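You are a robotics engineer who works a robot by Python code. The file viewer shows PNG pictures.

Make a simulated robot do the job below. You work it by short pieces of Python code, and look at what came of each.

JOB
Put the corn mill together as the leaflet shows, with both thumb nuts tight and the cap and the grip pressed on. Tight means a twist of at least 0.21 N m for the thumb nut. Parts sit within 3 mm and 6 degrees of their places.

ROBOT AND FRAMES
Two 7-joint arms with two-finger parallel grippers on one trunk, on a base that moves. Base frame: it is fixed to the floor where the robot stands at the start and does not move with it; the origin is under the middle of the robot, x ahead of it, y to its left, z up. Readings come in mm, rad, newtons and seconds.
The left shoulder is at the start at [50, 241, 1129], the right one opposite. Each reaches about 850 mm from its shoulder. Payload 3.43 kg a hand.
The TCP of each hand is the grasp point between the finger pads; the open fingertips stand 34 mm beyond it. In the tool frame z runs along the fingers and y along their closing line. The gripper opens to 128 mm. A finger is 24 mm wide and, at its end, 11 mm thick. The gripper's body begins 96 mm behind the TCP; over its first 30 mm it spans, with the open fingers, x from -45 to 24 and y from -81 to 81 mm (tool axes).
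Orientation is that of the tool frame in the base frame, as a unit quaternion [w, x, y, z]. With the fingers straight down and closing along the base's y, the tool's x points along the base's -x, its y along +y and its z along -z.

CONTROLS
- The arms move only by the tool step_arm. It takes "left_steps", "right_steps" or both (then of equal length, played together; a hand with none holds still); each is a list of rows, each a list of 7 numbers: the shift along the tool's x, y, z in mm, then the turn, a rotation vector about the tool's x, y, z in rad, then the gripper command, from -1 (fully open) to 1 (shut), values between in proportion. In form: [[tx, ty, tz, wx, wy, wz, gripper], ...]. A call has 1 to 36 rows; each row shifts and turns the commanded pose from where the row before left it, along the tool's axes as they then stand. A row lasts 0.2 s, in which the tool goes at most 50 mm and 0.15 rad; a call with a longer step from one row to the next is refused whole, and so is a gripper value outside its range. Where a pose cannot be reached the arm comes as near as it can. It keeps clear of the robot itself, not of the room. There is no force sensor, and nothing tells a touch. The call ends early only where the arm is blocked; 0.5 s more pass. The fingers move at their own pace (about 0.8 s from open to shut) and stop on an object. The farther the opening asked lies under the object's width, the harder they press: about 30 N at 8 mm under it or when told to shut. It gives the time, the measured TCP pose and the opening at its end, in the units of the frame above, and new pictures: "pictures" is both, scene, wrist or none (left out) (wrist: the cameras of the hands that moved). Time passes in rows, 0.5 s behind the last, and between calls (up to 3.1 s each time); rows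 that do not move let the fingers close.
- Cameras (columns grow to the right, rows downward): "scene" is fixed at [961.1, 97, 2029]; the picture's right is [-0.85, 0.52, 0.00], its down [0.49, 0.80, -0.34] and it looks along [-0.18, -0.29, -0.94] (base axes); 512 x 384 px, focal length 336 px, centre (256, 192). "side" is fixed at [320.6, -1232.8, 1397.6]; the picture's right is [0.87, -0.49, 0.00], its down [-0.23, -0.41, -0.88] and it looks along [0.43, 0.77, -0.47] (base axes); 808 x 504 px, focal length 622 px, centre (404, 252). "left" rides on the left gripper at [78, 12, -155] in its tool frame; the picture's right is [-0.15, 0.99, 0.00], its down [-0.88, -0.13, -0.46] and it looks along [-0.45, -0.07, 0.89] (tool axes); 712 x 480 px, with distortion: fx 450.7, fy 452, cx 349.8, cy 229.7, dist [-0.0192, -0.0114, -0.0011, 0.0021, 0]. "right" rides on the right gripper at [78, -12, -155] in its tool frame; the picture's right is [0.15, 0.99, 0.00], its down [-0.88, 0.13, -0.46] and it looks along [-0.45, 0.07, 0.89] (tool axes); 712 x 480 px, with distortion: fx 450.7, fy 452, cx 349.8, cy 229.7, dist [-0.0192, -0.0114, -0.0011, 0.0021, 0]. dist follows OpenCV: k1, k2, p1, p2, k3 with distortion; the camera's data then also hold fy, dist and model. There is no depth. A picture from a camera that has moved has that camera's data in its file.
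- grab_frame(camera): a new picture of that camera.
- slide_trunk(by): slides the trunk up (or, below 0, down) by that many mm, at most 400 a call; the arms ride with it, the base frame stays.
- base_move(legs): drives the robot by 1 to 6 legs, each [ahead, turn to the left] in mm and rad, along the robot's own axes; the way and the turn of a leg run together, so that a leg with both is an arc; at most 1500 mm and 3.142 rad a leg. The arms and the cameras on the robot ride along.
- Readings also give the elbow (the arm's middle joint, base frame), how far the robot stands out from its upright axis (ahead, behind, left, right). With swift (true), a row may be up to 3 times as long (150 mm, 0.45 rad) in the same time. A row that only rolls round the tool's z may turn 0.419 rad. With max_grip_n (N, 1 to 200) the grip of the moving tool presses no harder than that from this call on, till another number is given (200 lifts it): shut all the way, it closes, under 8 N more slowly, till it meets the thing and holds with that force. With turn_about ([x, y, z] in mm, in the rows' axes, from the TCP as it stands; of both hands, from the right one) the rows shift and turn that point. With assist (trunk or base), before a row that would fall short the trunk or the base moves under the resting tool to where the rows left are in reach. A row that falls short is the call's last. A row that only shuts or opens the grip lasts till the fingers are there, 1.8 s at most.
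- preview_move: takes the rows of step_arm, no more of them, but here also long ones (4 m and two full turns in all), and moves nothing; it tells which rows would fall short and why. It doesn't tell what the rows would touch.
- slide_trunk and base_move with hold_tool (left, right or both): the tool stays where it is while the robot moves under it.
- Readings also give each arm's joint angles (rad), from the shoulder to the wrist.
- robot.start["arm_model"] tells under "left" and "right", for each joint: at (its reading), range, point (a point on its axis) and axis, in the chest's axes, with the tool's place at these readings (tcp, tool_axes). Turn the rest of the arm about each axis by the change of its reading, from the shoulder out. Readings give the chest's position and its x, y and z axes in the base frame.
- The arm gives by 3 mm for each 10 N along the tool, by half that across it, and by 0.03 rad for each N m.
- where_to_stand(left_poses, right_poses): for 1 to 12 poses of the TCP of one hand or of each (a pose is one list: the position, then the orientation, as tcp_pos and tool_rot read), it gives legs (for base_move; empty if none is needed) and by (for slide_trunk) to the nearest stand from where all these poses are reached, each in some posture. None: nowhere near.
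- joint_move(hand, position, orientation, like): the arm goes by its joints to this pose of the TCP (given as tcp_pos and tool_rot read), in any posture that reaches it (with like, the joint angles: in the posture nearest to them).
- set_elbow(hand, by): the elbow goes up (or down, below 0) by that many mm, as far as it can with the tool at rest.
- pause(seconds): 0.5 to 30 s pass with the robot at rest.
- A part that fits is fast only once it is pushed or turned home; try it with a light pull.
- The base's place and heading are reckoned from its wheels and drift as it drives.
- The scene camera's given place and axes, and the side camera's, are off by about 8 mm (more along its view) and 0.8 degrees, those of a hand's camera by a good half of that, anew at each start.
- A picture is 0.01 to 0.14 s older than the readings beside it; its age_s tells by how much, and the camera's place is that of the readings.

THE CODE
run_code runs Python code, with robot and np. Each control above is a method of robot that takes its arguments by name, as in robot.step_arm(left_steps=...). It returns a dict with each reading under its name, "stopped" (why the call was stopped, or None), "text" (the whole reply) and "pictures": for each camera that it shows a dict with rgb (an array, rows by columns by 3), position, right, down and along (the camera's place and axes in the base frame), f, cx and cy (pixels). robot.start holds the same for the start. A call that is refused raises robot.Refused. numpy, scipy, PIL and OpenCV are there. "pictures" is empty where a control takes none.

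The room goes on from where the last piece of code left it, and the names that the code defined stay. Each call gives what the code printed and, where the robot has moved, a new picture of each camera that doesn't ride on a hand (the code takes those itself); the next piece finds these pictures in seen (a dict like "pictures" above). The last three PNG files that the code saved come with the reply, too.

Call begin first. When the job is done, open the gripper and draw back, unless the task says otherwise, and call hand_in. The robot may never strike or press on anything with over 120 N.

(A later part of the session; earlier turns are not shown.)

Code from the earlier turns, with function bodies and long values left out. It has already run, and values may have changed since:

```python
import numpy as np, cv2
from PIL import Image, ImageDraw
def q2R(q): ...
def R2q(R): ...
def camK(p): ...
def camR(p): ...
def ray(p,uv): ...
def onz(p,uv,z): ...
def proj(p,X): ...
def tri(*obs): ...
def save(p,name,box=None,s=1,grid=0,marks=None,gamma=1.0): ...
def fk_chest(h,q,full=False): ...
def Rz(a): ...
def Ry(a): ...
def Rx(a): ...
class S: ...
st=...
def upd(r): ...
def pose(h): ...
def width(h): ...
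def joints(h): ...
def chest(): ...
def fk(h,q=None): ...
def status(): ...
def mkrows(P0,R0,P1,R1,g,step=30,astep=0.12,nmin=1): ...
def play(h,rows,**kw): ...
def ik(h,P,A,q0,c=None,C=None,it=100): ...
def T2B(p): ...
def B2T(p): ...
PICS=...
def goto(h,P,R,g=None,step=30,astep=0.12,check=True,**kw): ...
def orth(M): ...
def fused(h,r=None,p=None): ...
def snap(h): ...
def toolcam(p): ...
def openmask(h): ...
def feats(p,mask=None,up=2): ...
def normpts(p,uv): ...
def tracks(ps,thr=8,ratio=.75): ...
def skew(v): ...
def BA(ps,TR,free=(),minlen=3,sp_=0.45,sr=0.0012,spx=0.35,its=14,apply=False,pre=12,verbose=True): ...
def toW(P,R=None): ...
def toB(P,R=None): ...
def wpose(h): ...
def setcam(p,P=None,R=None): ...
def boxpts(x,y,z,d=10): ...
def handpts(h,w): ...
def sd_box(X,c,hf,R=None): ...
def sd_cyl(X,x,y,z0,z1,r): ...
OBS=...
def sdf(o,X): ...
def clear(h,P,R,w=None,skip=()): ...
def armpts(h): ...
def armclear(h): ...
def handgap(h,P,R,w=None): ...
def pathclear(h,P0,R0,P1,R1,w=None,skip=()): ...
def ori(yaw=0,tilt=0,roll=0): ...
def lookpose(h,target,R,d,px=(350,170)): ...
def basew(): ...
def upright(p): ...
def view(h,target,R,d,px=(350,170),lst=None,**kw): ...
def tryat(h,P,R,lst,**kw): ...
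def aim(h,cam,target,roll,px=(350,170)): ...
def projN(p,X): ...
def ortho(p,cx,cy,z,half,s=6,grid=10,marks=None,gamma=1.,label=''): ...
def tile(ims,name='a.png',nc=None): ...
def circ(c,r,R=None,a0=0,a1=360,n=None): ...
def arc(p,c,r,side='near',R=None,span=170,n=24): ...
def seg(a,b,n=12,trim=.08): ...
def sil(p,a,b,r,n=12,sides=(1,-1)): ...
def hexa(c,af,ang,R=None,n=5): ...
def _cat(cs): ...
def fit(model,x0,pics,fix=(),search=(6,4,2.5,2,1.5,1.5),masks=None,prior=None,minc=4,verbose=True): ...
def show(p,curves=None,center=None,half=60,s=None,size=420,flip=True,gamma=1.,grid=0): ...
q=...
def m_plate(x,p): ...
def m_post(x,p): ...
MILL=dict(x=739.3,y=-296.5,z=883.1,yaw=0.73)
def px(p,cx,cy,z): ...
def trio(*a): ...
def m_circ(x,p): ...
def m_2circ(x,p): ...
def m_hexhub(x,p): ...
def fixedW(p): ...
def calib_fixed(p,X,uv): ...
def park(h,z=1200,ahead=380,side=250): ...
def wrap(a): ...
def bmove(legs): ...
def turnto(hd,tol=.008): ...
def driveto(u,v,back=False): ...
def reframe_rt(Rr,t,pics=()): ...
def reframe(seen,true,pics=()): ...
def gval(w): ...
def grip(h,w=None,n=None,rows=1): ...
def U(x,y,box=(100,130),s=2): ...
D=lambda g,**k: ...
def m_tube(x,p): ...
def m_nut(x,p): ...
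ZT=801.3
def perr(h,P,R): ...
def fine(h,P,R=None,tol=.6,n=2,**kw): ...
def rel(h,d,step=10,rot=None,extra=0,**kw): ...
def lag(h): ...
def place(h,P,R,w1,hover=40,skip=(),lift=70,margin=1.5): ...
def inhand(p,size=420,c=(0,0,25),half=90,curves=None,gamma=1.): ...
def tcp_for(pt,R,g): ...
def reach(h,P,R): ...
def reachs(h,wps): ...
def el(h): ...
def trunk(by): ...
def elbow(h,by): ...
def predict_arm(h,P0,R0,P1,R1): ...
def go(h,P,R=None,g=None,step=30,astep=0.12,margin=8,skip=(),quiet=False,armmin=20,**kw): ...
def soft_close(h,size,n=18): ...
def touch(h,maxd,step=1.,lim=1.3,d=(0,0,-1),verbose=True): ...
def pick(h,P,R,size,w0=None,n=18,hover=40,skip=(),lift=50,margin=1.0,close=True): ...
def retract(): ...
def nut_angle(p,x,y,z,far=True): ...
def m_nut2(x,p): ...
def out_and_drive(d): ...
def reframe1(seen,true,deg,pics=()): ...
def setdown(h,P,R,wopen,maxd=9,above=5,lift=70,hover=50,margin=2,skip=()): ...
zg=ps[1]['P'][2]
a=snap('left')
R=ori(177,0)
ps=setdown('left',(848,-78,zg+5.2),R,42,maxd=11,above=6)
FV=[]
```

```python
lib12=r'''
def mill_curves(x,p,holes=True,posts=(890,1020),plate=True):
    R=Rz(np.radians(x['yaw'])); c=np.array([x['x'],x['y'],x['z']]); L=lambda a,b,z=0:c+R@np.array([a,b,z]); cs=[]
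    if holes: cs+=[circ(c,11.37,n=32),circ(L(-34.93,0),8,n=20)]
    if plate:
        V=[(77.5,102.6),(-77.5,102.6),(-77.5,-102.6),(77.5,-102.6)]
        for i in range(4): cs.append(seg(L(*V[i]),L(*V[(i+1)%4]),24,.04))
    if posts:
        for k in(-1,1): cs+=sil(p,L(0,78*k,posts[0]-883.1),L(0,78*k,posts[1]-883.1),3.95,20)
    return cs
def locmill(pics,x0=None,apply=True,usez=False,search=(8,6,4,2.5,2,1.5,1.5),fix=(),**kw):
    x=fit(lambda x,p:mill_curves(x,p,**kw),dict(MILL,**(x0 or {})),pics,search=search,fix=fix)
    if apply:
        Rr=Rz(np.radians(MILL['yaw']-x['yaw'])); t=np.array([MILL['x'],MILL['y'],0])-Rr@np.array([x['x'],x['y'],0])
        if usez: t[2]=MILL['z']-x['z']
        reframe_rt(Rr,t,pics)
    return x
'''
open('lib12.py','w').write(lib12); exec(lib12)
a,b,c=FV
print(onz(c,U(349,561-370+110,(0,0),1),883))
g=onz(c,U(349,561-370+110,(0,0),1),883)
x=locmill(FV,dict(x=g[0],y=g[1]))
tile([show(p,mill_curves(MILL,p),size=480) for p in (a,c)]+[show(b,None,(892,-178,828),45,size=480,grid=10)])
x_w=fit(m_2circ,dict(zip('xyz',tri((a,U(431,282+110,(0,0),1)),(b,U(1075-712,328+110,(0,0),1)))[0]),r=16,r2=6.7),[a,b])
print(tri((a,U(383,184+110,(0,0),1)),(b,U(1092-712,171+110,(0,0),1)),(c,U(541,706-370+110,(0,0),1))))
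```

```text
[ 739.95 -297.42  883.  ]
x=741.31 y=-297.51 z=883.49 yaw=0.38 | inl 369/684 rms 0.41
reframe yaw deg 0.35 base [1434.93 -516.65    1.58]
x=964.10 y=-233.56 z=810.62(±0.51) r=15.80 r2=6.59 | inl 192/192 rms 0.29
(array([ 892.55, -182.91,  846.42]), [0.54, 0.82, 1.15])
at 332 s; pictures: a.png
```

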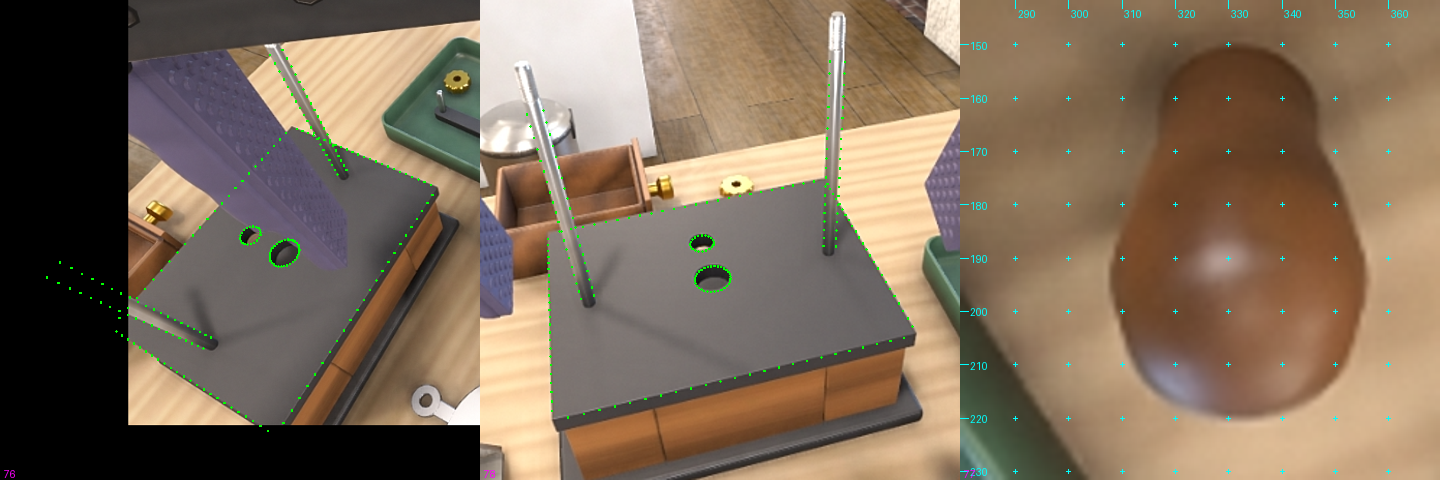

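```python
OBS['grip']=('cyl',892.5,-183,801,860,15); OBS['washer']=('cyl',964,-233.5,801,811,16); OBS['topburr']=('cyl',957,-340,801,835,56); OBS['auger']=('cyl',1014,-440,801,850,13)
go('left',[1060,-260,1130],ori(130,10)); go('left',[1130,-170,1150],ori(110,10))
bmove([[-300,0]]); print(basew(),el('left'))
FV=[]
for tg,o,d in [((990,-400,820),ori(130,8),340),((1000,-410,820),ori(175,22),290),((980,-370,820),ori(150,40),290)]:
    view('left',tg,o,d,lst=FV,margin=15); print(el('left'),armclear('left'))
tile([Image.fromarray(upright(p)[130:,100:600]) for p in FV],nc=3)
```

```text
(np.float64(1440.7812664636267), np.float64(-816.245896238278), np.float64(1.5774144097874847)) [ 963. -737. 1422.]
skip (990, -400, 820) [1023.99 -448.85  987.26] too close (13.9, 'body', 'leaf', np.float64(1.0))
[ 963. -737. 1422.] [(222, 'leaf'), (346, 'leafrib2')]
pic 79 [1064.54 -418.58  930.41]
[ 994. -576. 1355.] [(155, 'leaf'), (264, 'auger')]
pic 80 [1061.66 -420.51  904.91]
[1002. -543. 1310.] [(141, 'leaf'), (234, 'auger')]
at 342 s; pictures: scene, side, a.png
```

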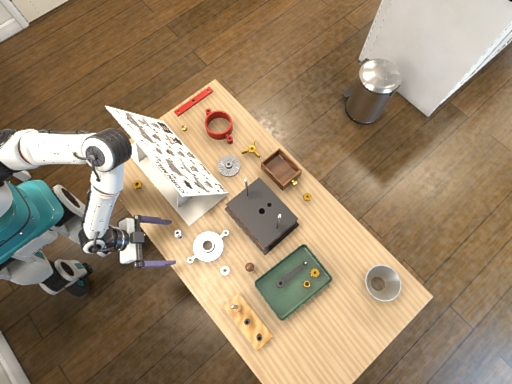

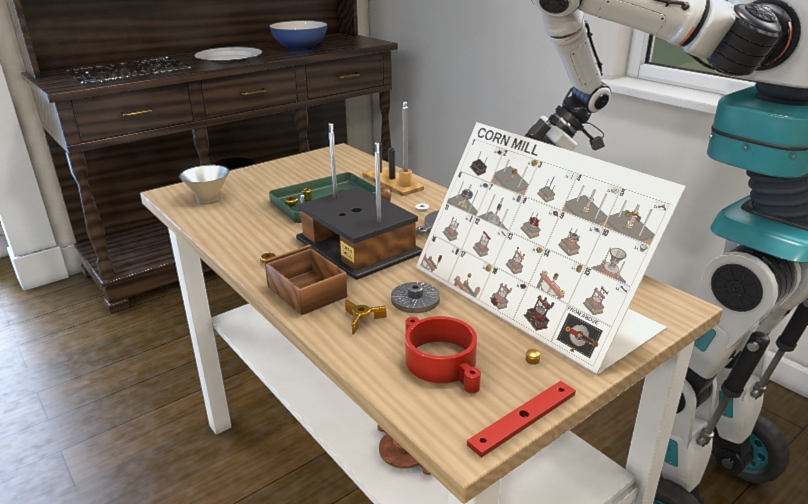

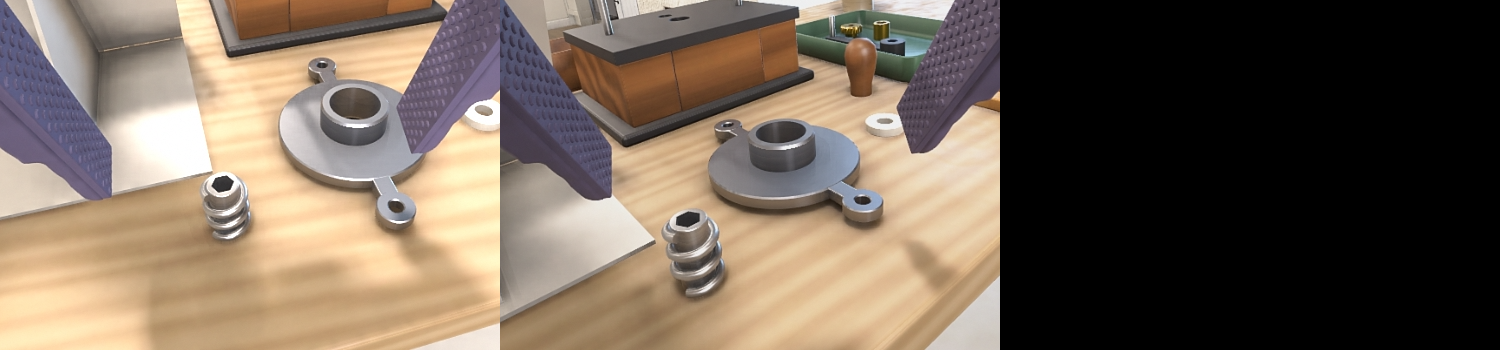

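```python
a,b=FV
V=lambda p,x,y,k:(p,U(x-500*k,y,(100,130),1))
g=tri(V(a,222,183,0),V(b,687,218,1)); print('auger',g)
x_a=fit(m_hexhub,D(g[0],r=9,af=11.4,a=10),FV,search=(4,3,2,1.5,1.5))
g=tri(V(a,354,102,0),V(b,781,133,1)); print('neck',g)
x_t=fit(m_2circ,D(g[0],r=22,r2=17),FV)
e1=tri(V(a,321,65,0),V(b,728,125,1))[0]; e2=tri(V(a,396,205,0),V(b,863,200,1))[0]; print(e1,e2,np.linalg.norm(e1-e2))
x_e1=fit(m_2circ,D(e1,r=11,r2=4.7),FV,search=(3,2,1.5)); x_e2=fit(m_2circ,D(e2,r=11,r2=4.7),FV,search=(3,2,1.5))
x_td=fit(m_circ,dict(x=x_t['x'],y=x_t['y'],z=x_e2['z'],r=53),FV)
tile([show(p,m_hexhub(x_a,p)+[circ((x_a['x'],x_a['y'],ZT),9,n=16)]+sil(p,(x_a['x'],x_a['y'],ZT),(x_a['x'],x_a['y'],x_a['z']),13),size=360) for p in FV]+[show(p,m_2circ(x_t,p)+m_2circ(x_e1,p)+m_2circ(x_e2,p)+m_circ(x_td,p),size=360) for p in FV])
```

```text
auger (array([1013.28, -436.09,  839.89]), [0.09, 0.09])
x=1013.39 y=-435.98 z=839.43 r=9.29 af=11.59 a=30.36(±3.58) | inl 150/156 rms 0.38
neck (array([ 956.05, -331.68,  829.95]), [0.7, 0.7])
x=958.22 y=-332.98 z=832.16 r=17.88 r2=17.88 | inl 192/192 rms 0.19
[ 882.18 -331.33  813.41] [1035.44 -334.56  812.09] 153.2998748288632
x=880.55(±0.67) y=-330.60 z=812.53(±0.42) r=11.92 r2=4.27 | inl 169/192 rms 0.32
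x=1036.25 y=-335.60 z=812.73 r=11.93 r2=4.65 | inl 160/192 rms 0.32
x=958.18(±0.70) y=-332.90(±0.53) z=812.17(±0.58) r=54.98 | inl 67/96 rms 0.29
at 342 s; pictures: a.png
```

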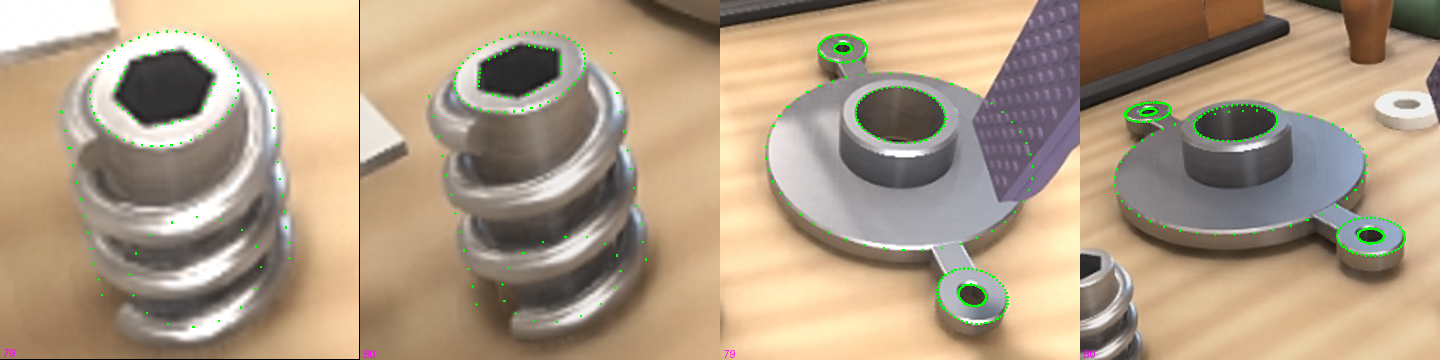

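```python
OBS.pop('auger'); OBS['topburr']=('cyl',958.2,-333,801,813,56); OBS['neck']=('cyl',958.2,-333,801,833,24); OBS['ear1']=('cyl',880.5,-330.6,801,813,12); OBS['ear2']=('cyl',1036,-335.6,801,813,12)
R=ori(160,12); P=tcp_for((x_a['x'],x_a['y'],822),R,(0,0,22))
go('left',P+[10,0,70],R)
ps=pick('left',P,R,26,n=20,hover=45); tile([inhand(p) for p in ps])
zg=ps[1]['P'][2]
```

```text
at [-0.4  -0.44  1.28] [-1.76 -7.3   3.21]
width 26.1 grasp pose [1017.2  -437.93  844.7 ] lag [-0.31 -0.36  1.32]
width 26.1
at 354 s; pictures: scene, side, a.png
```

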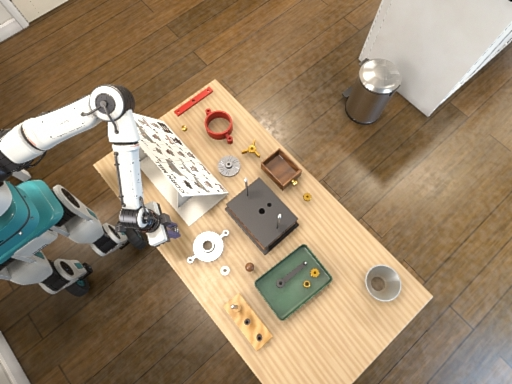

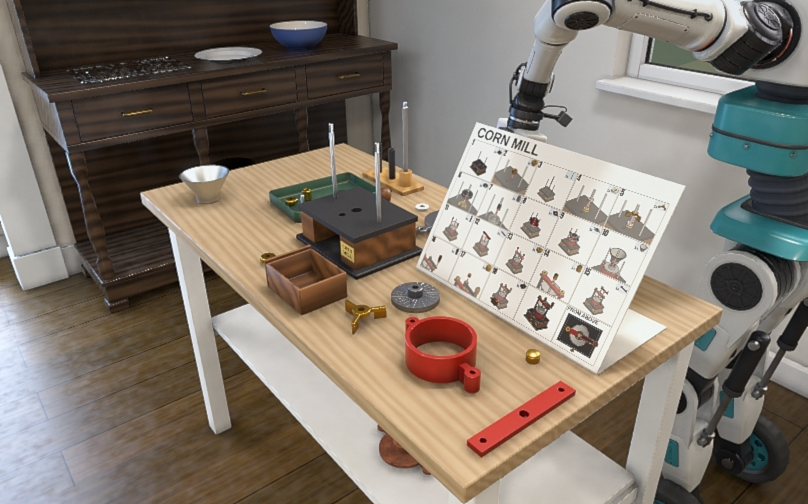

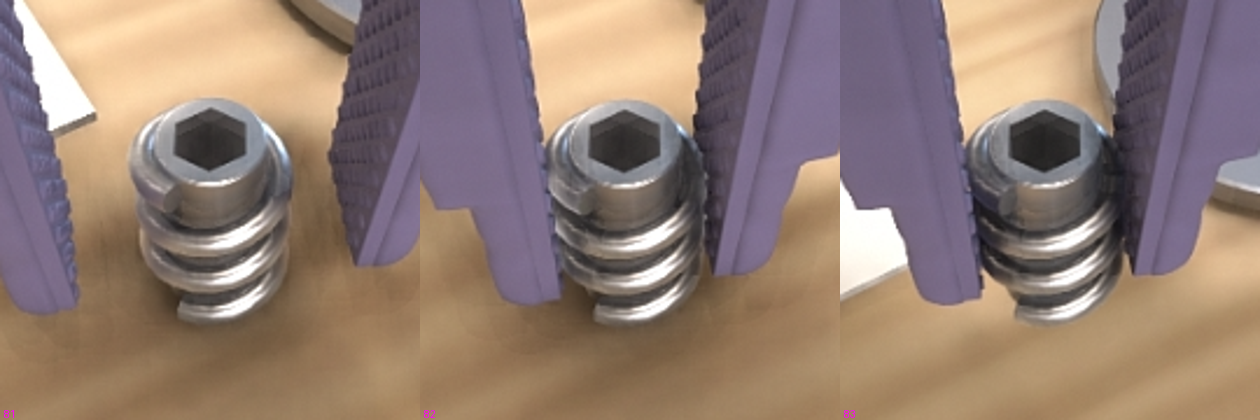

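```python
out_and_drive(580)
R=ori(165,12)
go('left',[900,130,1130],R); go('left',[770,80,960],R); a=snap('left'); print(el('left'),armclear('left'),joints('left'))
x=fit(m_tube,dict(x=790,y=-21,z=827,r=11,r2=6.8,h=22),[a],fix=('z','r','r2','h'),search=(1,))
ortho(a,740,50,806,(130,150),2.5,20).save('a.png')
```

```text
[1443.16 -238.63    1.57] [ 991.  -73. 1421.] 26.2
[ 913. -210. 1118.] [(71, 'shaft'), (121, 'postL')] [-0.37  1.17  0.69  1.57  1.   -1.74  1.01]
x=790.42(±1.38) y=-20.51(±1.46) z=827.00 r=11.00 r2=6.80 h=22.00 | inl 4/84 rms 0.56
at 367 s; pictures: scene, side, a.png
```

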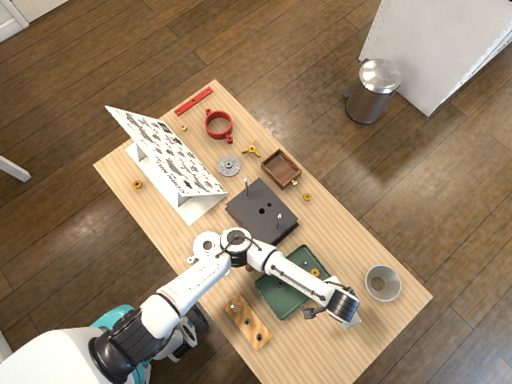

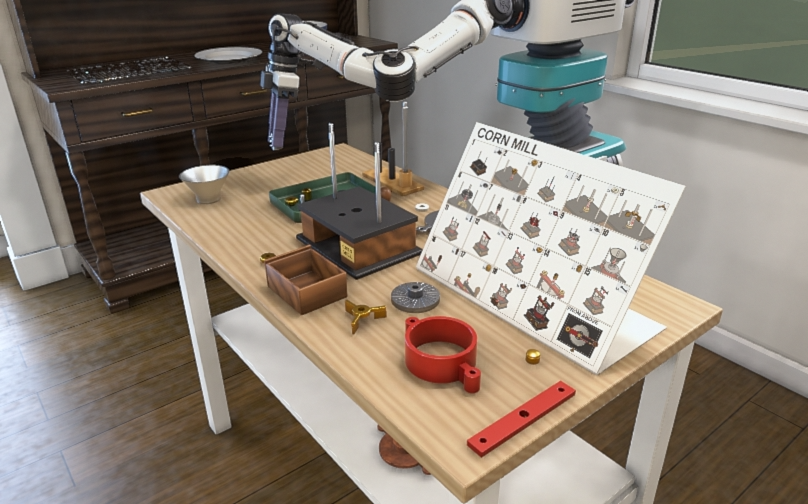

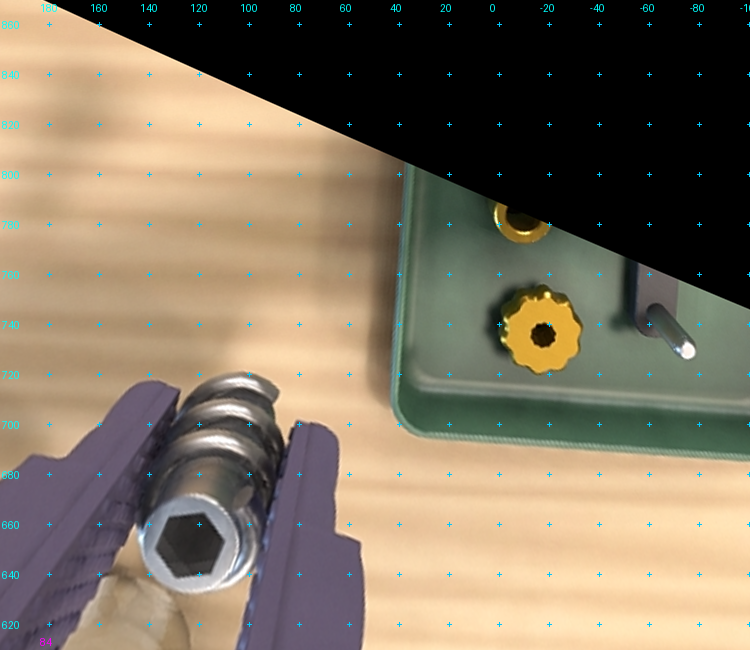

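```python
g=onz(a,px(a,736,-17,806),820); reframe1(g[:2],(742,-28),0.5,[a])
elbow('left',180)
R=ori(165,12); P=tcp_for((735,85,822),R,(0,0,22)); P[2]=zg
ps=setdown('left',P,R,40,maxd=11,above=5,lift=80); print(el('left'),armclear('left'))
tile([inhand(ps[0]),inhand(ps[1],half=160)]); OBS['auger']=('cyl',735,85,801,841,14)
```

```text
reframe yaw deg 0.5 base [1443.07 -243.56    1.57]
elbow [ 897. -237. 1190.] [(128, 'shaft'), (146, 'postL')] [-1.12  1.36  1.13  1.57  1.29 -1.48  1.13]
touch [(1.0, 0.9), (2.0, 0.1), (3.0, -0.5), (4.0, 0.1), (5.0, 1.1), (6.0, 0.0), (7.0, 1.2), (8.0, 2.1)] HIT pos [739.4   83.92 843.99]
[ 894. -209. 1185.] [(113, 'shaft'), (139, 'postL')]
at 379 s; pictures: scene, side, a.png
```

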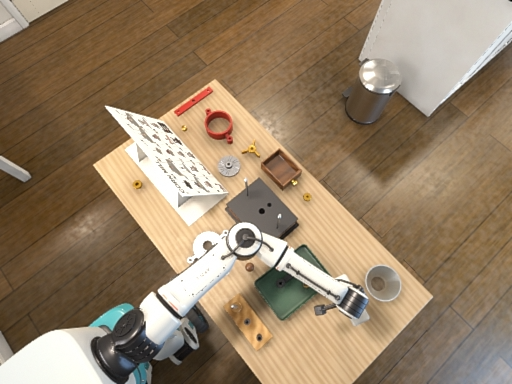

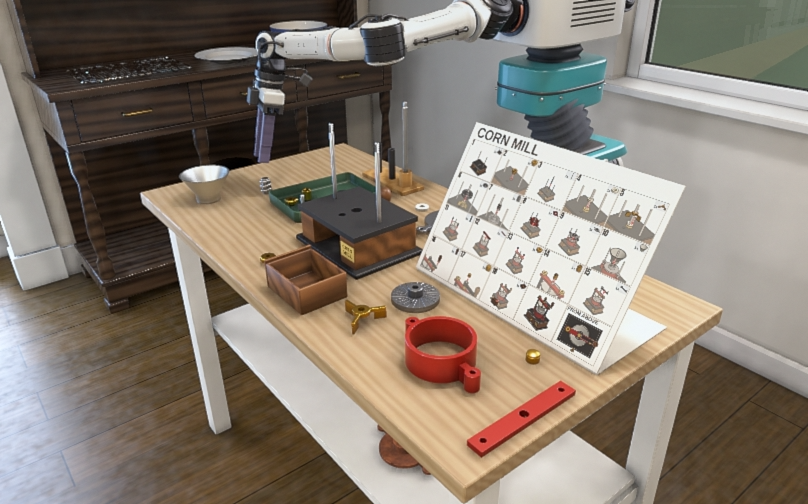

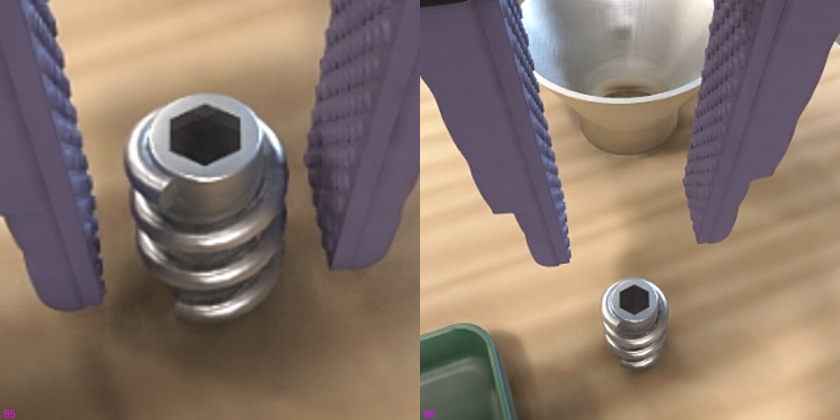

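```python
def retract():
    P,R=wpose('left'); bx,by,bh=basew()
    go('left',[max(P[0],880),max(P[1],by+330),1000],ori(140,15)); print(el('left'),joints('left'))
    go('left',[900,by+360,1130],ori(130,15)); go('left',[1150,by+380,1160],ori(105,10)); print(el('left'),armclear('left'),joints('left'))
retract(); bmove([[-480,0]]); print(basew())
grip('left',128); FV=[]
go('left',[1080,-340,1050],ori(150,15))
for tg,o,d in [((958,-333,820),ori(175,22),310),((958,-333,820),ori(140,5),300)]:
    view('left',tg,o,d,lst=FV,margin=12); print(el('left'),armclear('left'))
tile([ortho(p,958,-333,812,(100,70),2.5,20) for p in FV])
```

```text
[ 902. -243. 1156.] [-0.78  1.26  0.98  1.98  1.21 -1.68  0.99]
[ 934.  -87. 1334.] [(180, 'shaft'), (312, 'postL')] [-0.72  2.04  1.19  2.09  1.91 -1.67  1.19]
(np.float64(1449.311143074337), np.float64(-722.7323570638201), np.float64(1.5677714662043079))
pic 87 [1035.58 -343.7   945.43]
[ 934. -545. 1299.] [(122, 'leaf'), (217, 'shaft')]
pic 88 [ 981.87 -357.48  953.71]
[ 901. -653. 1213.] [(64, 'leaf'), (222, 'postR')]
at 396 s; pictures: scene, side, a.png
```

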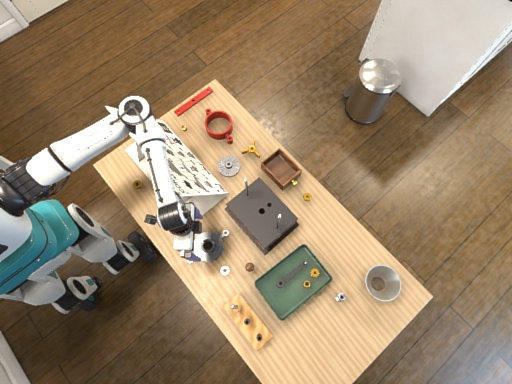

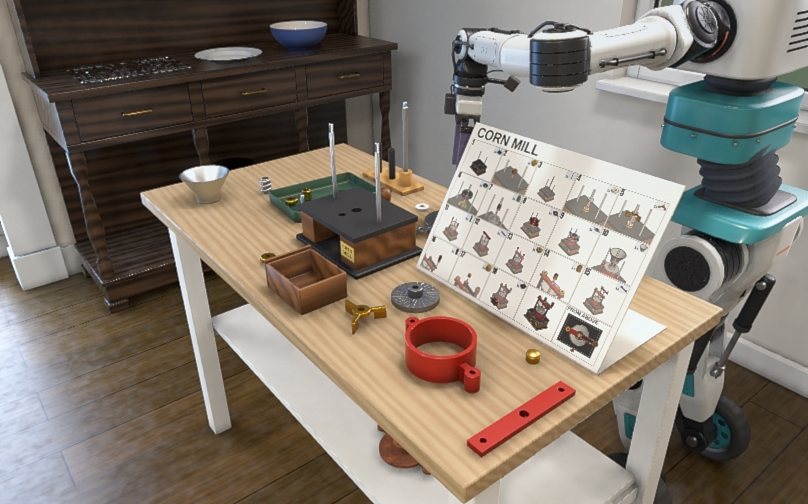

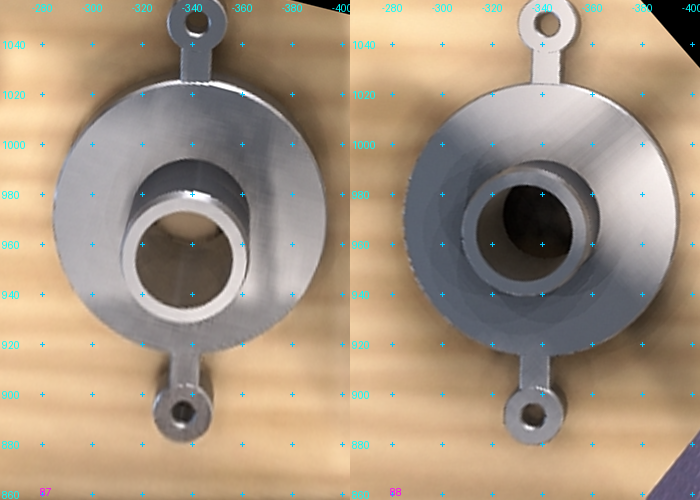

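```python
lib13=r'''
def m_top(x,p):
    R=Rz(np.radians(x['a'])); c=np.array([x['x'],x['y'],x['z']])
    return [arc(p,c,55,'far',span=150),circ(c+[0,0,x['h']],17.9,n=32)]+[circ(c+R@[k*78,0,0],r,n=16) for k in(-1,1) for r in(11.93,4.65)]
_go0=go
def go(h,P,R=None,**kw):
    for i in range(4):
        if armclear(h)[0][0]<60 and kw.get('margin',8) is not None:
            c=st.cmd.get(h); elbow(h,90)
            if c: st.cmd[h]=c
        try: return _go0(h,P,R,**kw)
        except RuntimeError as e:
            if 'arm' in str(e)[:8] and i<3: print(e); elbow(h,90)
            else: raise
'''
open('lib13.py','w').write(lib13); exec(lib13)
x_t=fit(m_top,dict(x=971,y=-339,z=812,a=-2,h=19.6),FV)
reframe1((x_t['x'],x_t['y']),(960,-338),0.3,FV)
x_t=fit(m_top,dict(x=960,y=-338,z=812,a=-2,h=19.6),FV)
for k in('topburr','neck','ear1','ear2'): OBS.pop(k)
elbow('left',130)
R=ori(135,0); P=np.array([x_t['x'],x_t['y'],x_t['z']+3+34])
ps=pick('left',P,R,47,n=30,hover=45); tile([inhand(p,half=170) for p in ps]); print(el('left'),armclear('left'),joints('left'))
zg=ps[1]['P'][2]
```

```text
x=969.83 y=-338.90 z=810.82 a=-2.20 h=19.77 | inl 208/240 rms 0.41
reframe yaw deg 0.3 base [1441.95 -718.55    1.57]
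x=960.01 y=-338.01 z=810.83 a=-1.90 h=19.76 | inl 209/240 rms 0.41
elbow [ 887. -658. 1216.] [(62, 'leaf'), (214, 'postR')] [-0.64  1.55  0.55  1.98  1.44 -1.46  1.28]
at [-0.73  0.51 -0.16] [3.16 2.76 5.58]
width 46.2 grasp pose [ 960.08 -337.31  847.87] lag [0.1  0.79 0.28]
width 46.0
[ 902. -599. 1271.] [(40, 'leaf'), (173, 'postR')] [-0.76  1.82  0.31  1.77  1.67 -1.09  1.09]
at 408 s; pictures: scene, side, a.png
```

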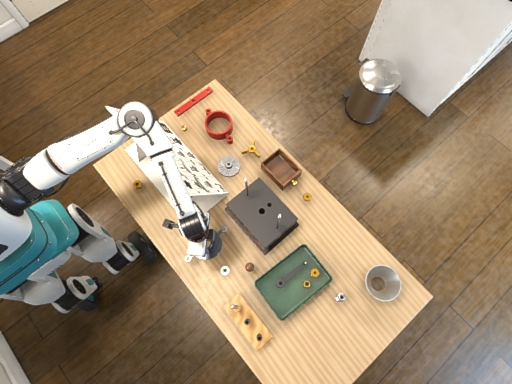

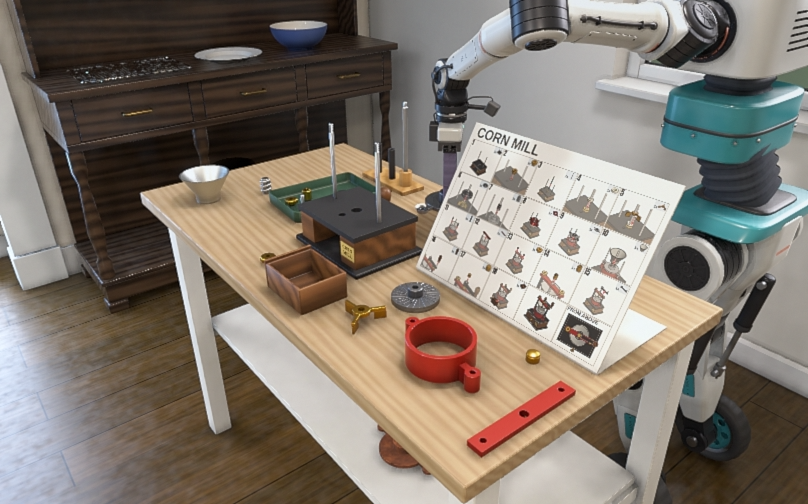

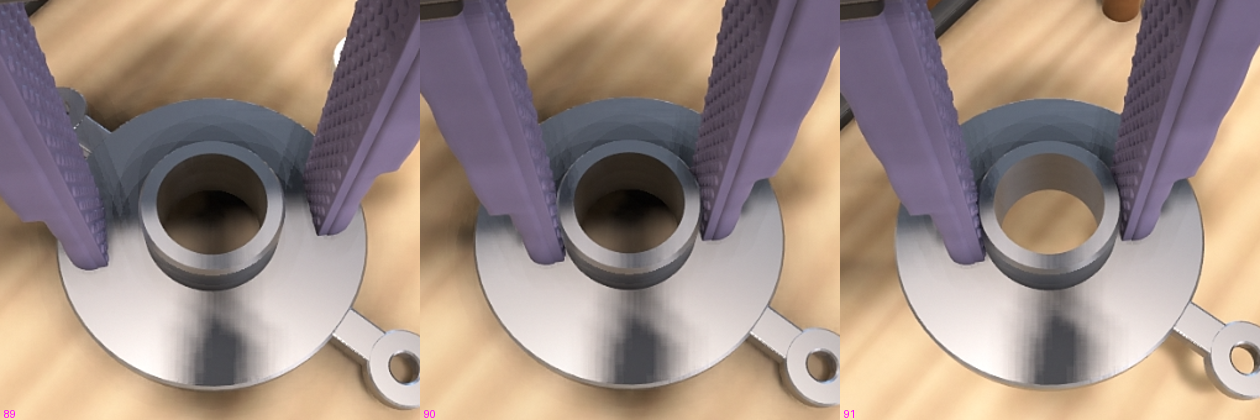

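```python
out_and_drive(520)
go('left',[950,190,1130],ori(170,0)); print(el('left'),joints('left'))
go('left',[855,165,1000],ori(200,0)); R=ori(226,0); go('left',[852,160,930],R); a=snap('left'); print(el('left'),armclear('left'),joints('left'),width('left'))
ortho(a,830,120,801,(150,170),2,20).save('a.png')
```

```text
elbow [ 952. -540. 1356.] [(61, 'leaf'), (176, 'postR')] [-0.67  2.22 -0.11  1.76  2.11 -0.7   0.92]
[1440.66 -201.58    1.57] [ 981.  -55. 1424.] 46.0
[ 924. -108. 1361.] [-0.15  2.03  0.18  1.64  2.03 -1.56  1.54]
[ 891. -124. 1257.] [(142, 'shaft'), (216, 'postL')] [-0.17  1.7  -0.15  1.52  1.72 -1.25  2.3 ] 46.0
at 424 s; pictures: scene, side, a.png
```

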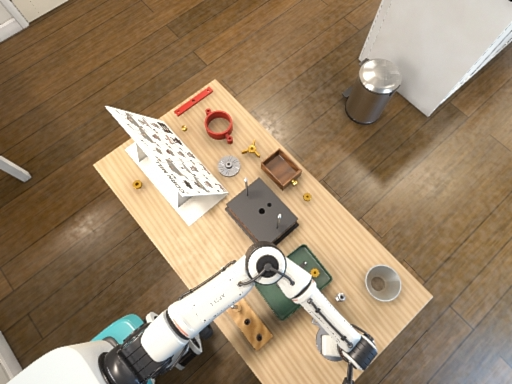

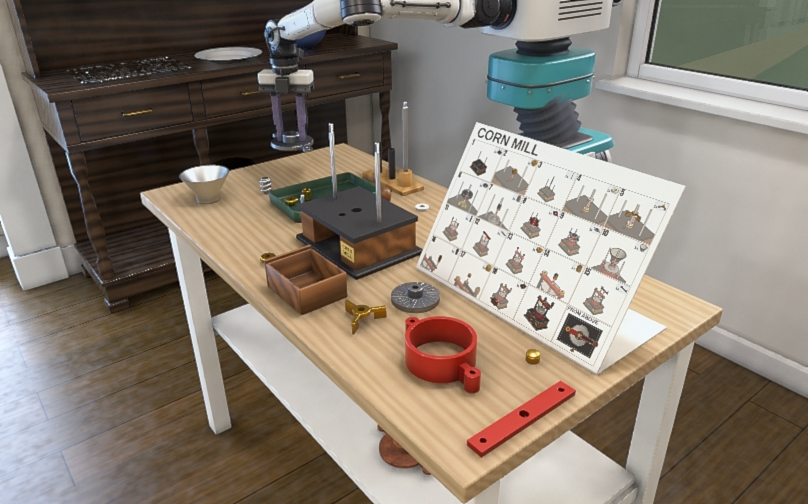

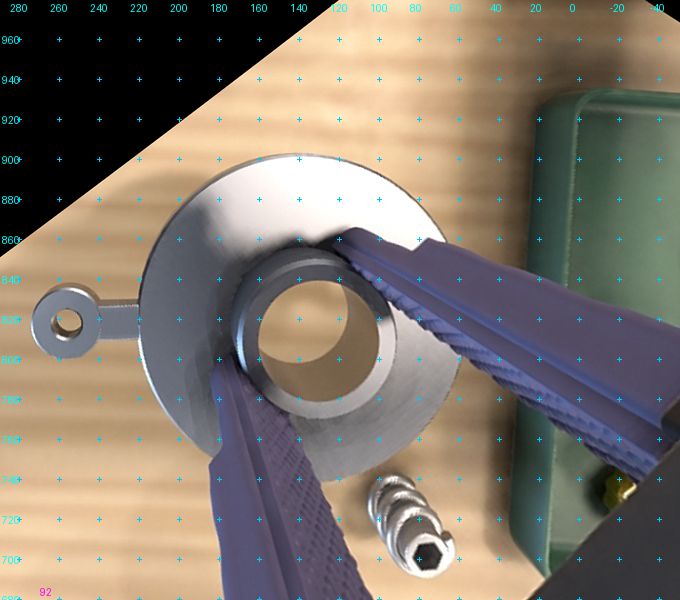

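```python
reframe1((731,93),(735,85),0.4,[a])
R=ori(226,0)
ps=setdown('left',(850,150,zg),R,62,maxd=11,above=5,lift=80); print(el('left'),armclear('left'))
tile([inhand(ps[1],half=200)]); OBS['topburr']=('box',(850,150,815),(56,91,16))
go('left',[900,160,1050],ori(170,10)); go('left',[950,170,1130],ori(140,10)); go('left',[1150,170,1160],ori(105,10)); print(el('left'))
bmove([[-890,0]]); print(basew())
grip('left',128); FV=[]
go('left',[1120,-720,1000],ori(130,15))
a=view('left',(1020,-700,815),ori(165,10),260,lst=FV); b=view('left',(1020,-700,815),ori(130,30),260,lst=FV); print(el('left'),armclear('left'))
tile([ortho(p,1020,-700,822.5,(60,60),3,20) for p in FV],'b.png')
```

```text
reframe yaw deg 0.4 base [1445.86 -205.16    1.57]
touch [(1.0, -0.1), (2.0, 0.1), (3.0, -0.8), (4.0, -0.4), (5.0, 0.2), (6.0, 1.8)] HIT pos [849.95 150.82 848.78]
[ 896. -130. 1261.] [(146, 'shaft'), (219, 'postL')]
[ 971. -101. 1424.]
(np.float64(1452.47988851472), np.float64(-1084.6374289534926), np.float64(1.5570328750487932))
pic 95 [1044.75 -708.14  910.38]
pic 96 [1055.57 -744.65  895.73]
[ 951. -905. 1333.] [(108, 'leaf'), (210, 'leafrib2')]
at 454 s; pictures: scene, side, a.png, b.png
```

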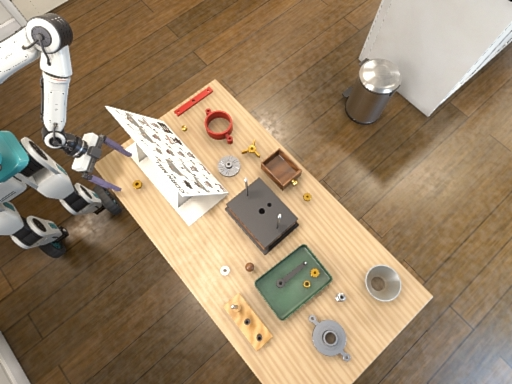

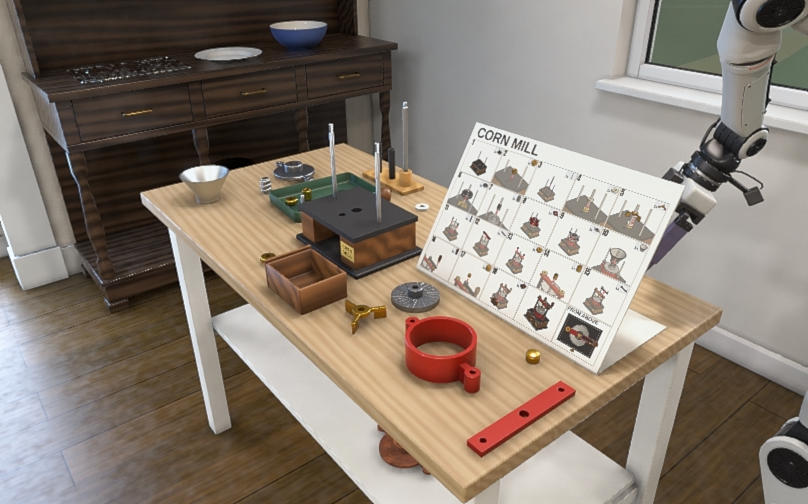

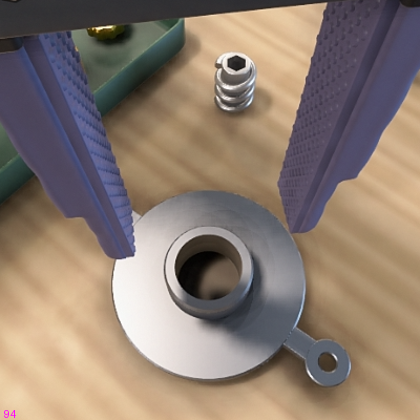

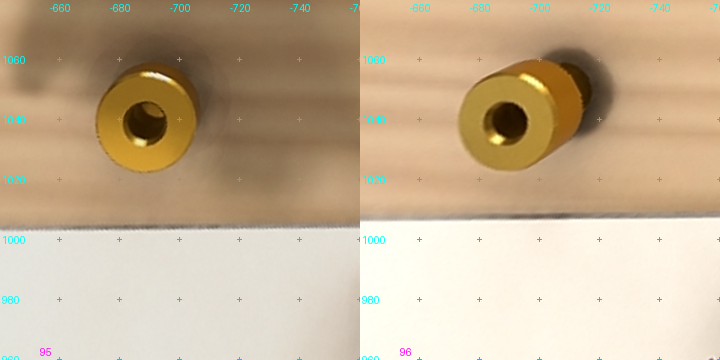

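```python
x_b=fit(m_tube,dict(x=1039,y=-688.5,z=822.5,r=16.8,r2=7.3,h=10.3),FV)
reframe1((x_b['x'],x_b['y']),(1019,-702),0.8,FV)
x_b=fit(m_tube,dict(x=1019,y=-702,z=822.7,r=16.8,r2=7.3,h=10.3),FV,fix=('z',))
R=ori(125,0); P=np.array([x_b['x'],x_b['y'],814.3+34])
go('left',P+[30,0,70],R)
ps=pick('left',P,R,34,n=20,hover=35,lift=35)
def tc(p):
    q=toolcam(p); q.pop('sm',None); F=np.diag([1.,-1,-1])   # tool frame turned so that z points back up the fingers
    q['position']=F@q['position']
    for k in('right','down','along'): q[k]=F@q[k]
    q['mask']=fingermask(p); return q
def fingermask(p):
    h=p['h']; w=p['r'][h+'_width']/2; q=toolcam(p); m=np.full((480,712),255,np.uint8)
    for k in(-1,1):
        for (y1,z0,z1) in((12,5,34.3),(22,-90,14)):
            X=np.array([(x,k*y,z) for x in(-12.5,12.5) for y in(w-.3,w+y1) for z in(z0,z1)])
            cv2.fillConvexPoly(m,cv2.convexHull(projN(q,X).round().astype(np.int32)),0)
    cv2.fillPoly(m,[np.array([(0,293),(712,372),(712,480),(0,480)] if h=='right' else [(0,420),(712,342),(712,480),(0,480)])],0)
    return cv2.erode(m,np.ones((3,3),np.uint8))
for p in ps[1:]:
    q=tc(p); xh=fit(m_tube,dict(x=0,y=0,z=822.7-ps[1]['P'][2],r=16.8,r2=7.3,h=10.3),[q],fix=('r','r2','h')); xh2=fit(m_tube,dict(x=0,y=0,z=822.7-ps[1]['P'][2],r=16.8,r2=7.3,h=10.3),[q],fix=('z',))
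tile([inhand(ps[0]),show(q,m_tube(xh2,q))])
```

```text
x=1038.70 y=-688.29 z=822.17 r=16.89 r2=7.39 h=10.15 | inl 163/168 rms 0.37
reframe yaw deg 0.8 base [ 1439.62 -1093.41     1.57]
x=1019.18 y=-702.23 z=822.70 r=16.85 r2=7.36 h=10.39 | inl 153/168 rms 0.34
Traceback (most recent call last):
  File "code63", line 7, in <module>
    ps=pick('left',P,R,34,n=20,hover=35,lift=35)
RuntimeError: too close (2.5, 'body', 'leaf', np.float64(1.0))
at 457 s; pictures: scene, side
```

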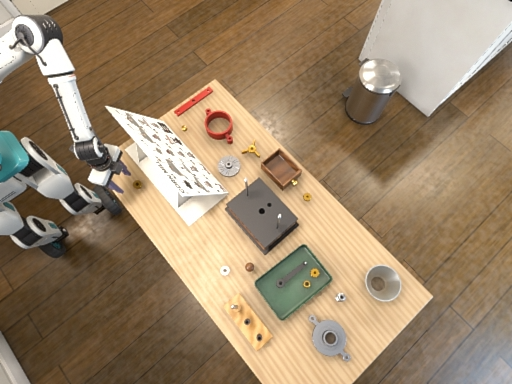

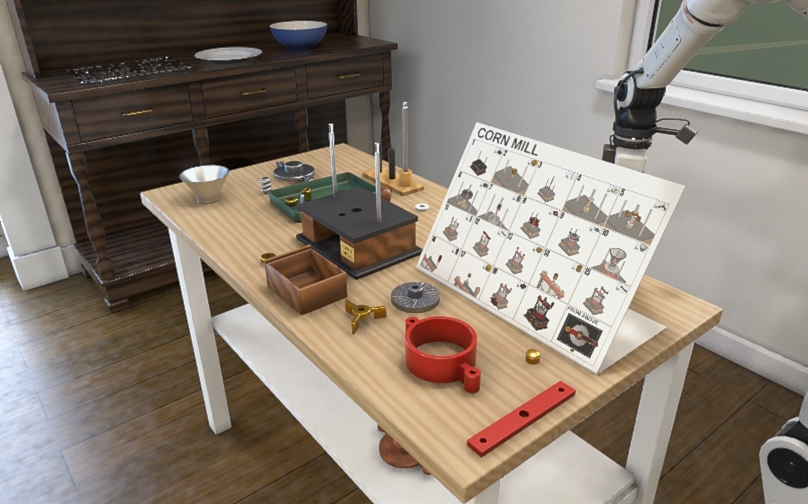

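```python
R=ori(172,0)
go('left',P+[45,0,60],R)
ps=pick('left',P,R,34,n=20,hover=30,lift=30)
lib14=r'''
FL=np.diag([1.,-1,-1])
def tc(p):
    q=toolcam(p); q.pop('sm',None)   # tool frame turned so that z points back up the fingers
    q['position']=FL@q['position']
    for k in('right','down','along'): q[k]=FL@q[k]
    q['mask']=fingermask(p); return q
def fingermask(p):
    h=p['h']; w=p['r'][h+'_width']/2; q=toolcam(p); m=np.full((480,712),255,np.uint8)
    for k in(-1,1):
        for (y1,z0,z1) in((12,5,34.3),(22,-90,14)):
            X=np.array([(x,k*y,z) for x in(-12.5,12.5) for y in(w-.3,w+y1) for z in(z0,z1)])
            cv2.fillConvexPoly(m,cv2.convexHull(projN(q,X).round().astype(np.int32)),0)
    cv2.fillPoly(m,[np.array([(0,293),(712,372),(712,480),(0,480)] if h=='right' else [(0,420),(712,342),(712,480),(0,480)])],0)
    return cv2.erode(m,np.ones((3,3),np.uint8))
def snap(h):
    r=upd(robot.grab_frame(camera=h)); p=dict(r['pictures'][h]); p['h']=h
    p['r']={k:v for k,v in st.r.items() if k not in('text','arm_model')}
    PICS.append(p); p['id']=len(PICS)-1
    setcam(p); p['mask']=fingermask(p); return p
'''
open('lib14.py','w').write(lib14); exec(lib14)
for p in ps[1:]:
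    q=tc(p); xh=fit(m_tube,dict(x=0,y=0,z=822.7-ps[1]['P'][2],r=16.8,r2=7.3,h=10.3),[q],fix=('r','r2','h')); xh2=fit(m_tube,dict(x=0,y=0,z=822.7-ps[1]['P'][2],r=16.8,r2=7.3,h=10.3),[q],fix=('z',))
tile([inhand(ps[0]),show(q,m_tube(xh2,q))])
```

```text
at [-0.27  0.51  0.18] [-0.65 -1.9  -3.63]
width 31.2 grasp pose [1018.57 -701.27  848.5 ] lag [-0.23  0.77  0.23]
width 31.2
x=0.78 y=-0.11 z=-25.93(±0.85) r=16.80 r2=7.30 h=10.30 | inl 58/84 rms 0.34
x=0.69 y=-0.10 z=-25.80 r=16.61 r2=7.34 h=2.54(±0.95) | inl 60/84 rms 0.31
x=0.96 y=-0.15 z=-25.40(±0.87) r=16.80 r2=7.30 h=10.30 | inl 55/84 rms 0.29
x=0.68 y=-0.13 z=-25.80 r=16.62 r2=7.33 h=2.60(±1.00) | inl 54/84 rms 0.29
at 469 s; pictures: scene, side, a.png
```

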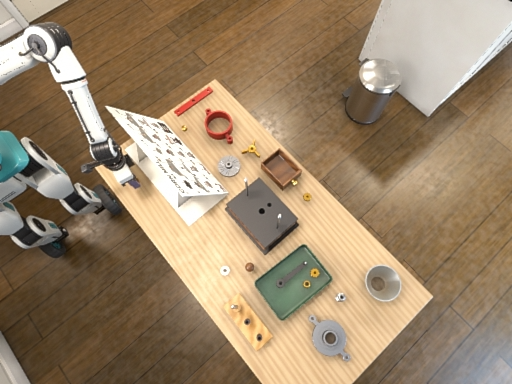

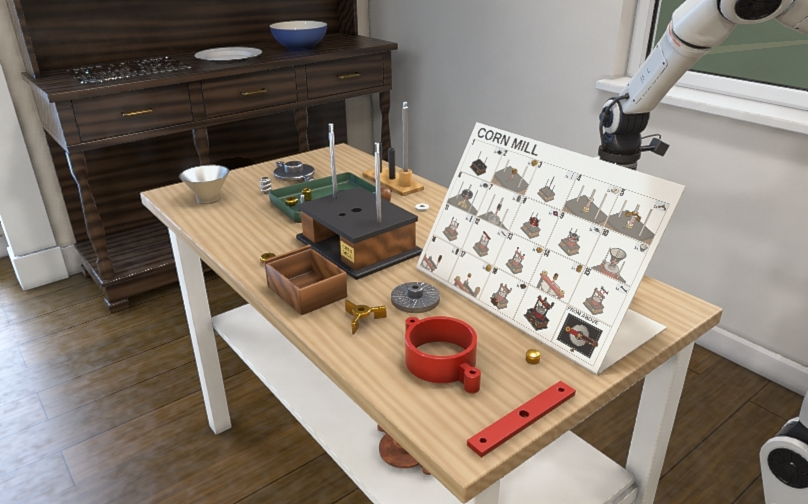

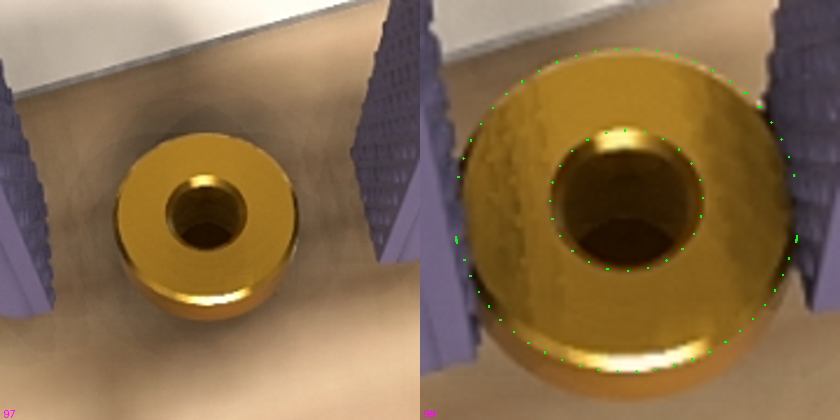

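```python
xh=fit(m_tube,dict(x=0.8,y=0,z=-25.8,r=16.8,r2=7.35,h=11),[q],fix=('z',),search=(3,2,1.5)); i0=show(q,m_tube(xh,q),size=360)
GB=FL@np.array([xh['x'],xh['y'],xh['z']])
out_and_drive(570)
FV=[]
for P,o in [([900,-270,1120],ori(175,20)),([820,-330,1110],ori(140,8)),([770,-330,1100],ori(105,0))]:
    tryat('left',P,o,FV,margin=15); print(el('left'),armclear('left'))
tile([i0]+[Image.fromarray(upright(p)[120:,176:536]) for p in FV])
```

```text
x=0.70 y=-0.13 z=-25.80 r=16.67 r2=7.34 h=11.38(±1.05) | inl 55/84 rms 0.29
elbow [1002. -851. 1374.] [(31, 'leaf'), (180, 'leafrib2')] [-0.82  2.48 -0.1   1.84  2.31 -0.48  1.62]
[1440.7  -522.55    1.57] [ 985. -376. 1430.] 31.2
pic 100
[ 937. -576. 1353.] [(191, 'leaf'), (280, 'shaft')]
pic 101
[ 955. -631. 1326.] [(179, 'leaf'), (258, 'postR')]
pic 102
[ 923. -587. 1309.] [(159, 'leaf'), (234, 'postR')]
at 485 s; pictures: scene, side, a.png
```

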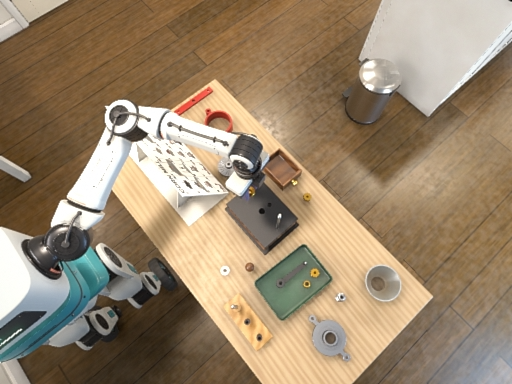

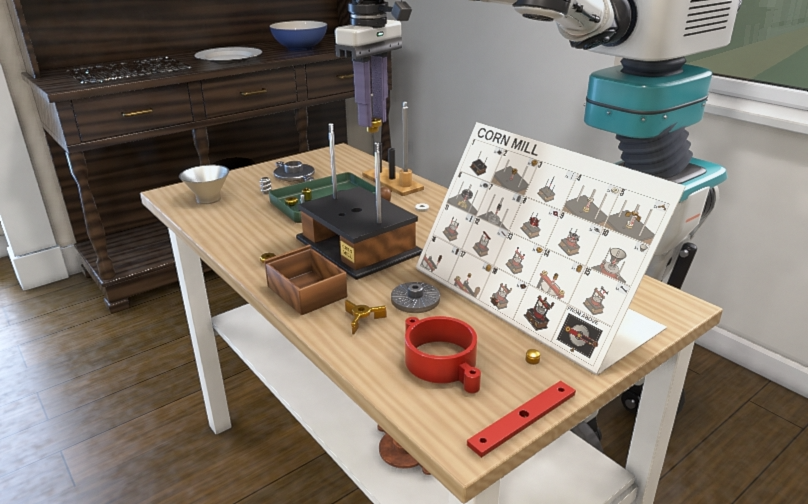

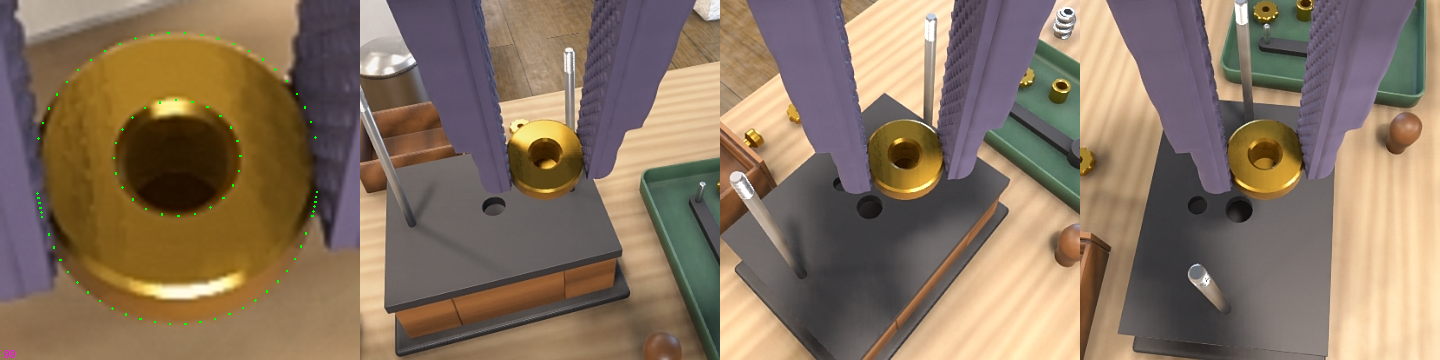

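```python
g=onz(FV[2],U(1239-1080,210,(176,120),1),883); print(g)
x=locmill(FV,dict(x=g[0],y=g[1]))
HOLE=np.array([MILL['x'],MILL['y'],MILL['z']])
R=ori(100,0)
Pb=tcp_for(HOLE+[0,0,22],R,GB)   # stem end level with the plate
print(clear('left',Pb-[0,0,10],R)[:4])
go('left',Pb+[0,0,170],R); go('left',Pb+[0,0,70],R); a=snap('left'); print(el('left'),armclear('left'))
print(fine('left',Pb+[0,0,30],R)); b=snap('left')
for p in (a,b): fit(m_circ,dict(x=HOLE[0],y=HOLE[1],z=HOLE[2],r=11.37),[p],fix=('z','r'),search=(3,2,1.5)); locmill([p],apply=False,fix=('z',),search=(3,2,1.5))
tile([show(p,[circ(HOLE,11.37)],HOLE,70,size=420) for p in (a,b)])
```

```text
[ 745.17 -299.84  883.  ]
x=744.88 y=-299.07 z=883.91 yaw=0.48 | inl 522/684 rms 0.37
reframe yaw deg 0.25 base [1437.15 -517.89    1.57]
[(3.7, 'finger', 'mill'), (17.9, 'cam', 'postR'), (23.8, 'body', 'postL'), (37.9, 'body', 'postR')]
[ 900. -548. 1285.] [(137, 'leaf'), (144, 'postR')]
(array([-0.04,  0.18, -0.03]), array([-3.95,  1.45, -0.05]))
x=739.15 y=-296.20 z=883.10 r=11.37 | inl 42/48 rms 0.33
<string>:47: RuntimeWarning: invalid value encountered in sqrt
<string>:71: RuntimeWarning: invalid value encountered in cast
Traceback (most recent call last):
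  File "code66", line 10, in <module>
    for p in (a,b): fit(m_circ,dict(x=HOLE[0],y=HOLE[1],z=HOLE[2],r=11.37),[p],fix=('z','r'),search=(3,2,1.5)); locmill([p],apply=False,fix=('z',),search=(3,2,1.5))
                                                                                                                ~~~~~~~^^^^^^^^^^^^^^^^^^^^^^^^^^^^^^^^^^^^^^^^^^^^^
IndexError: index -9223372036854775808 is out of bounds for axis 0 with size 480
at 489 s; pictures: scene, side
```

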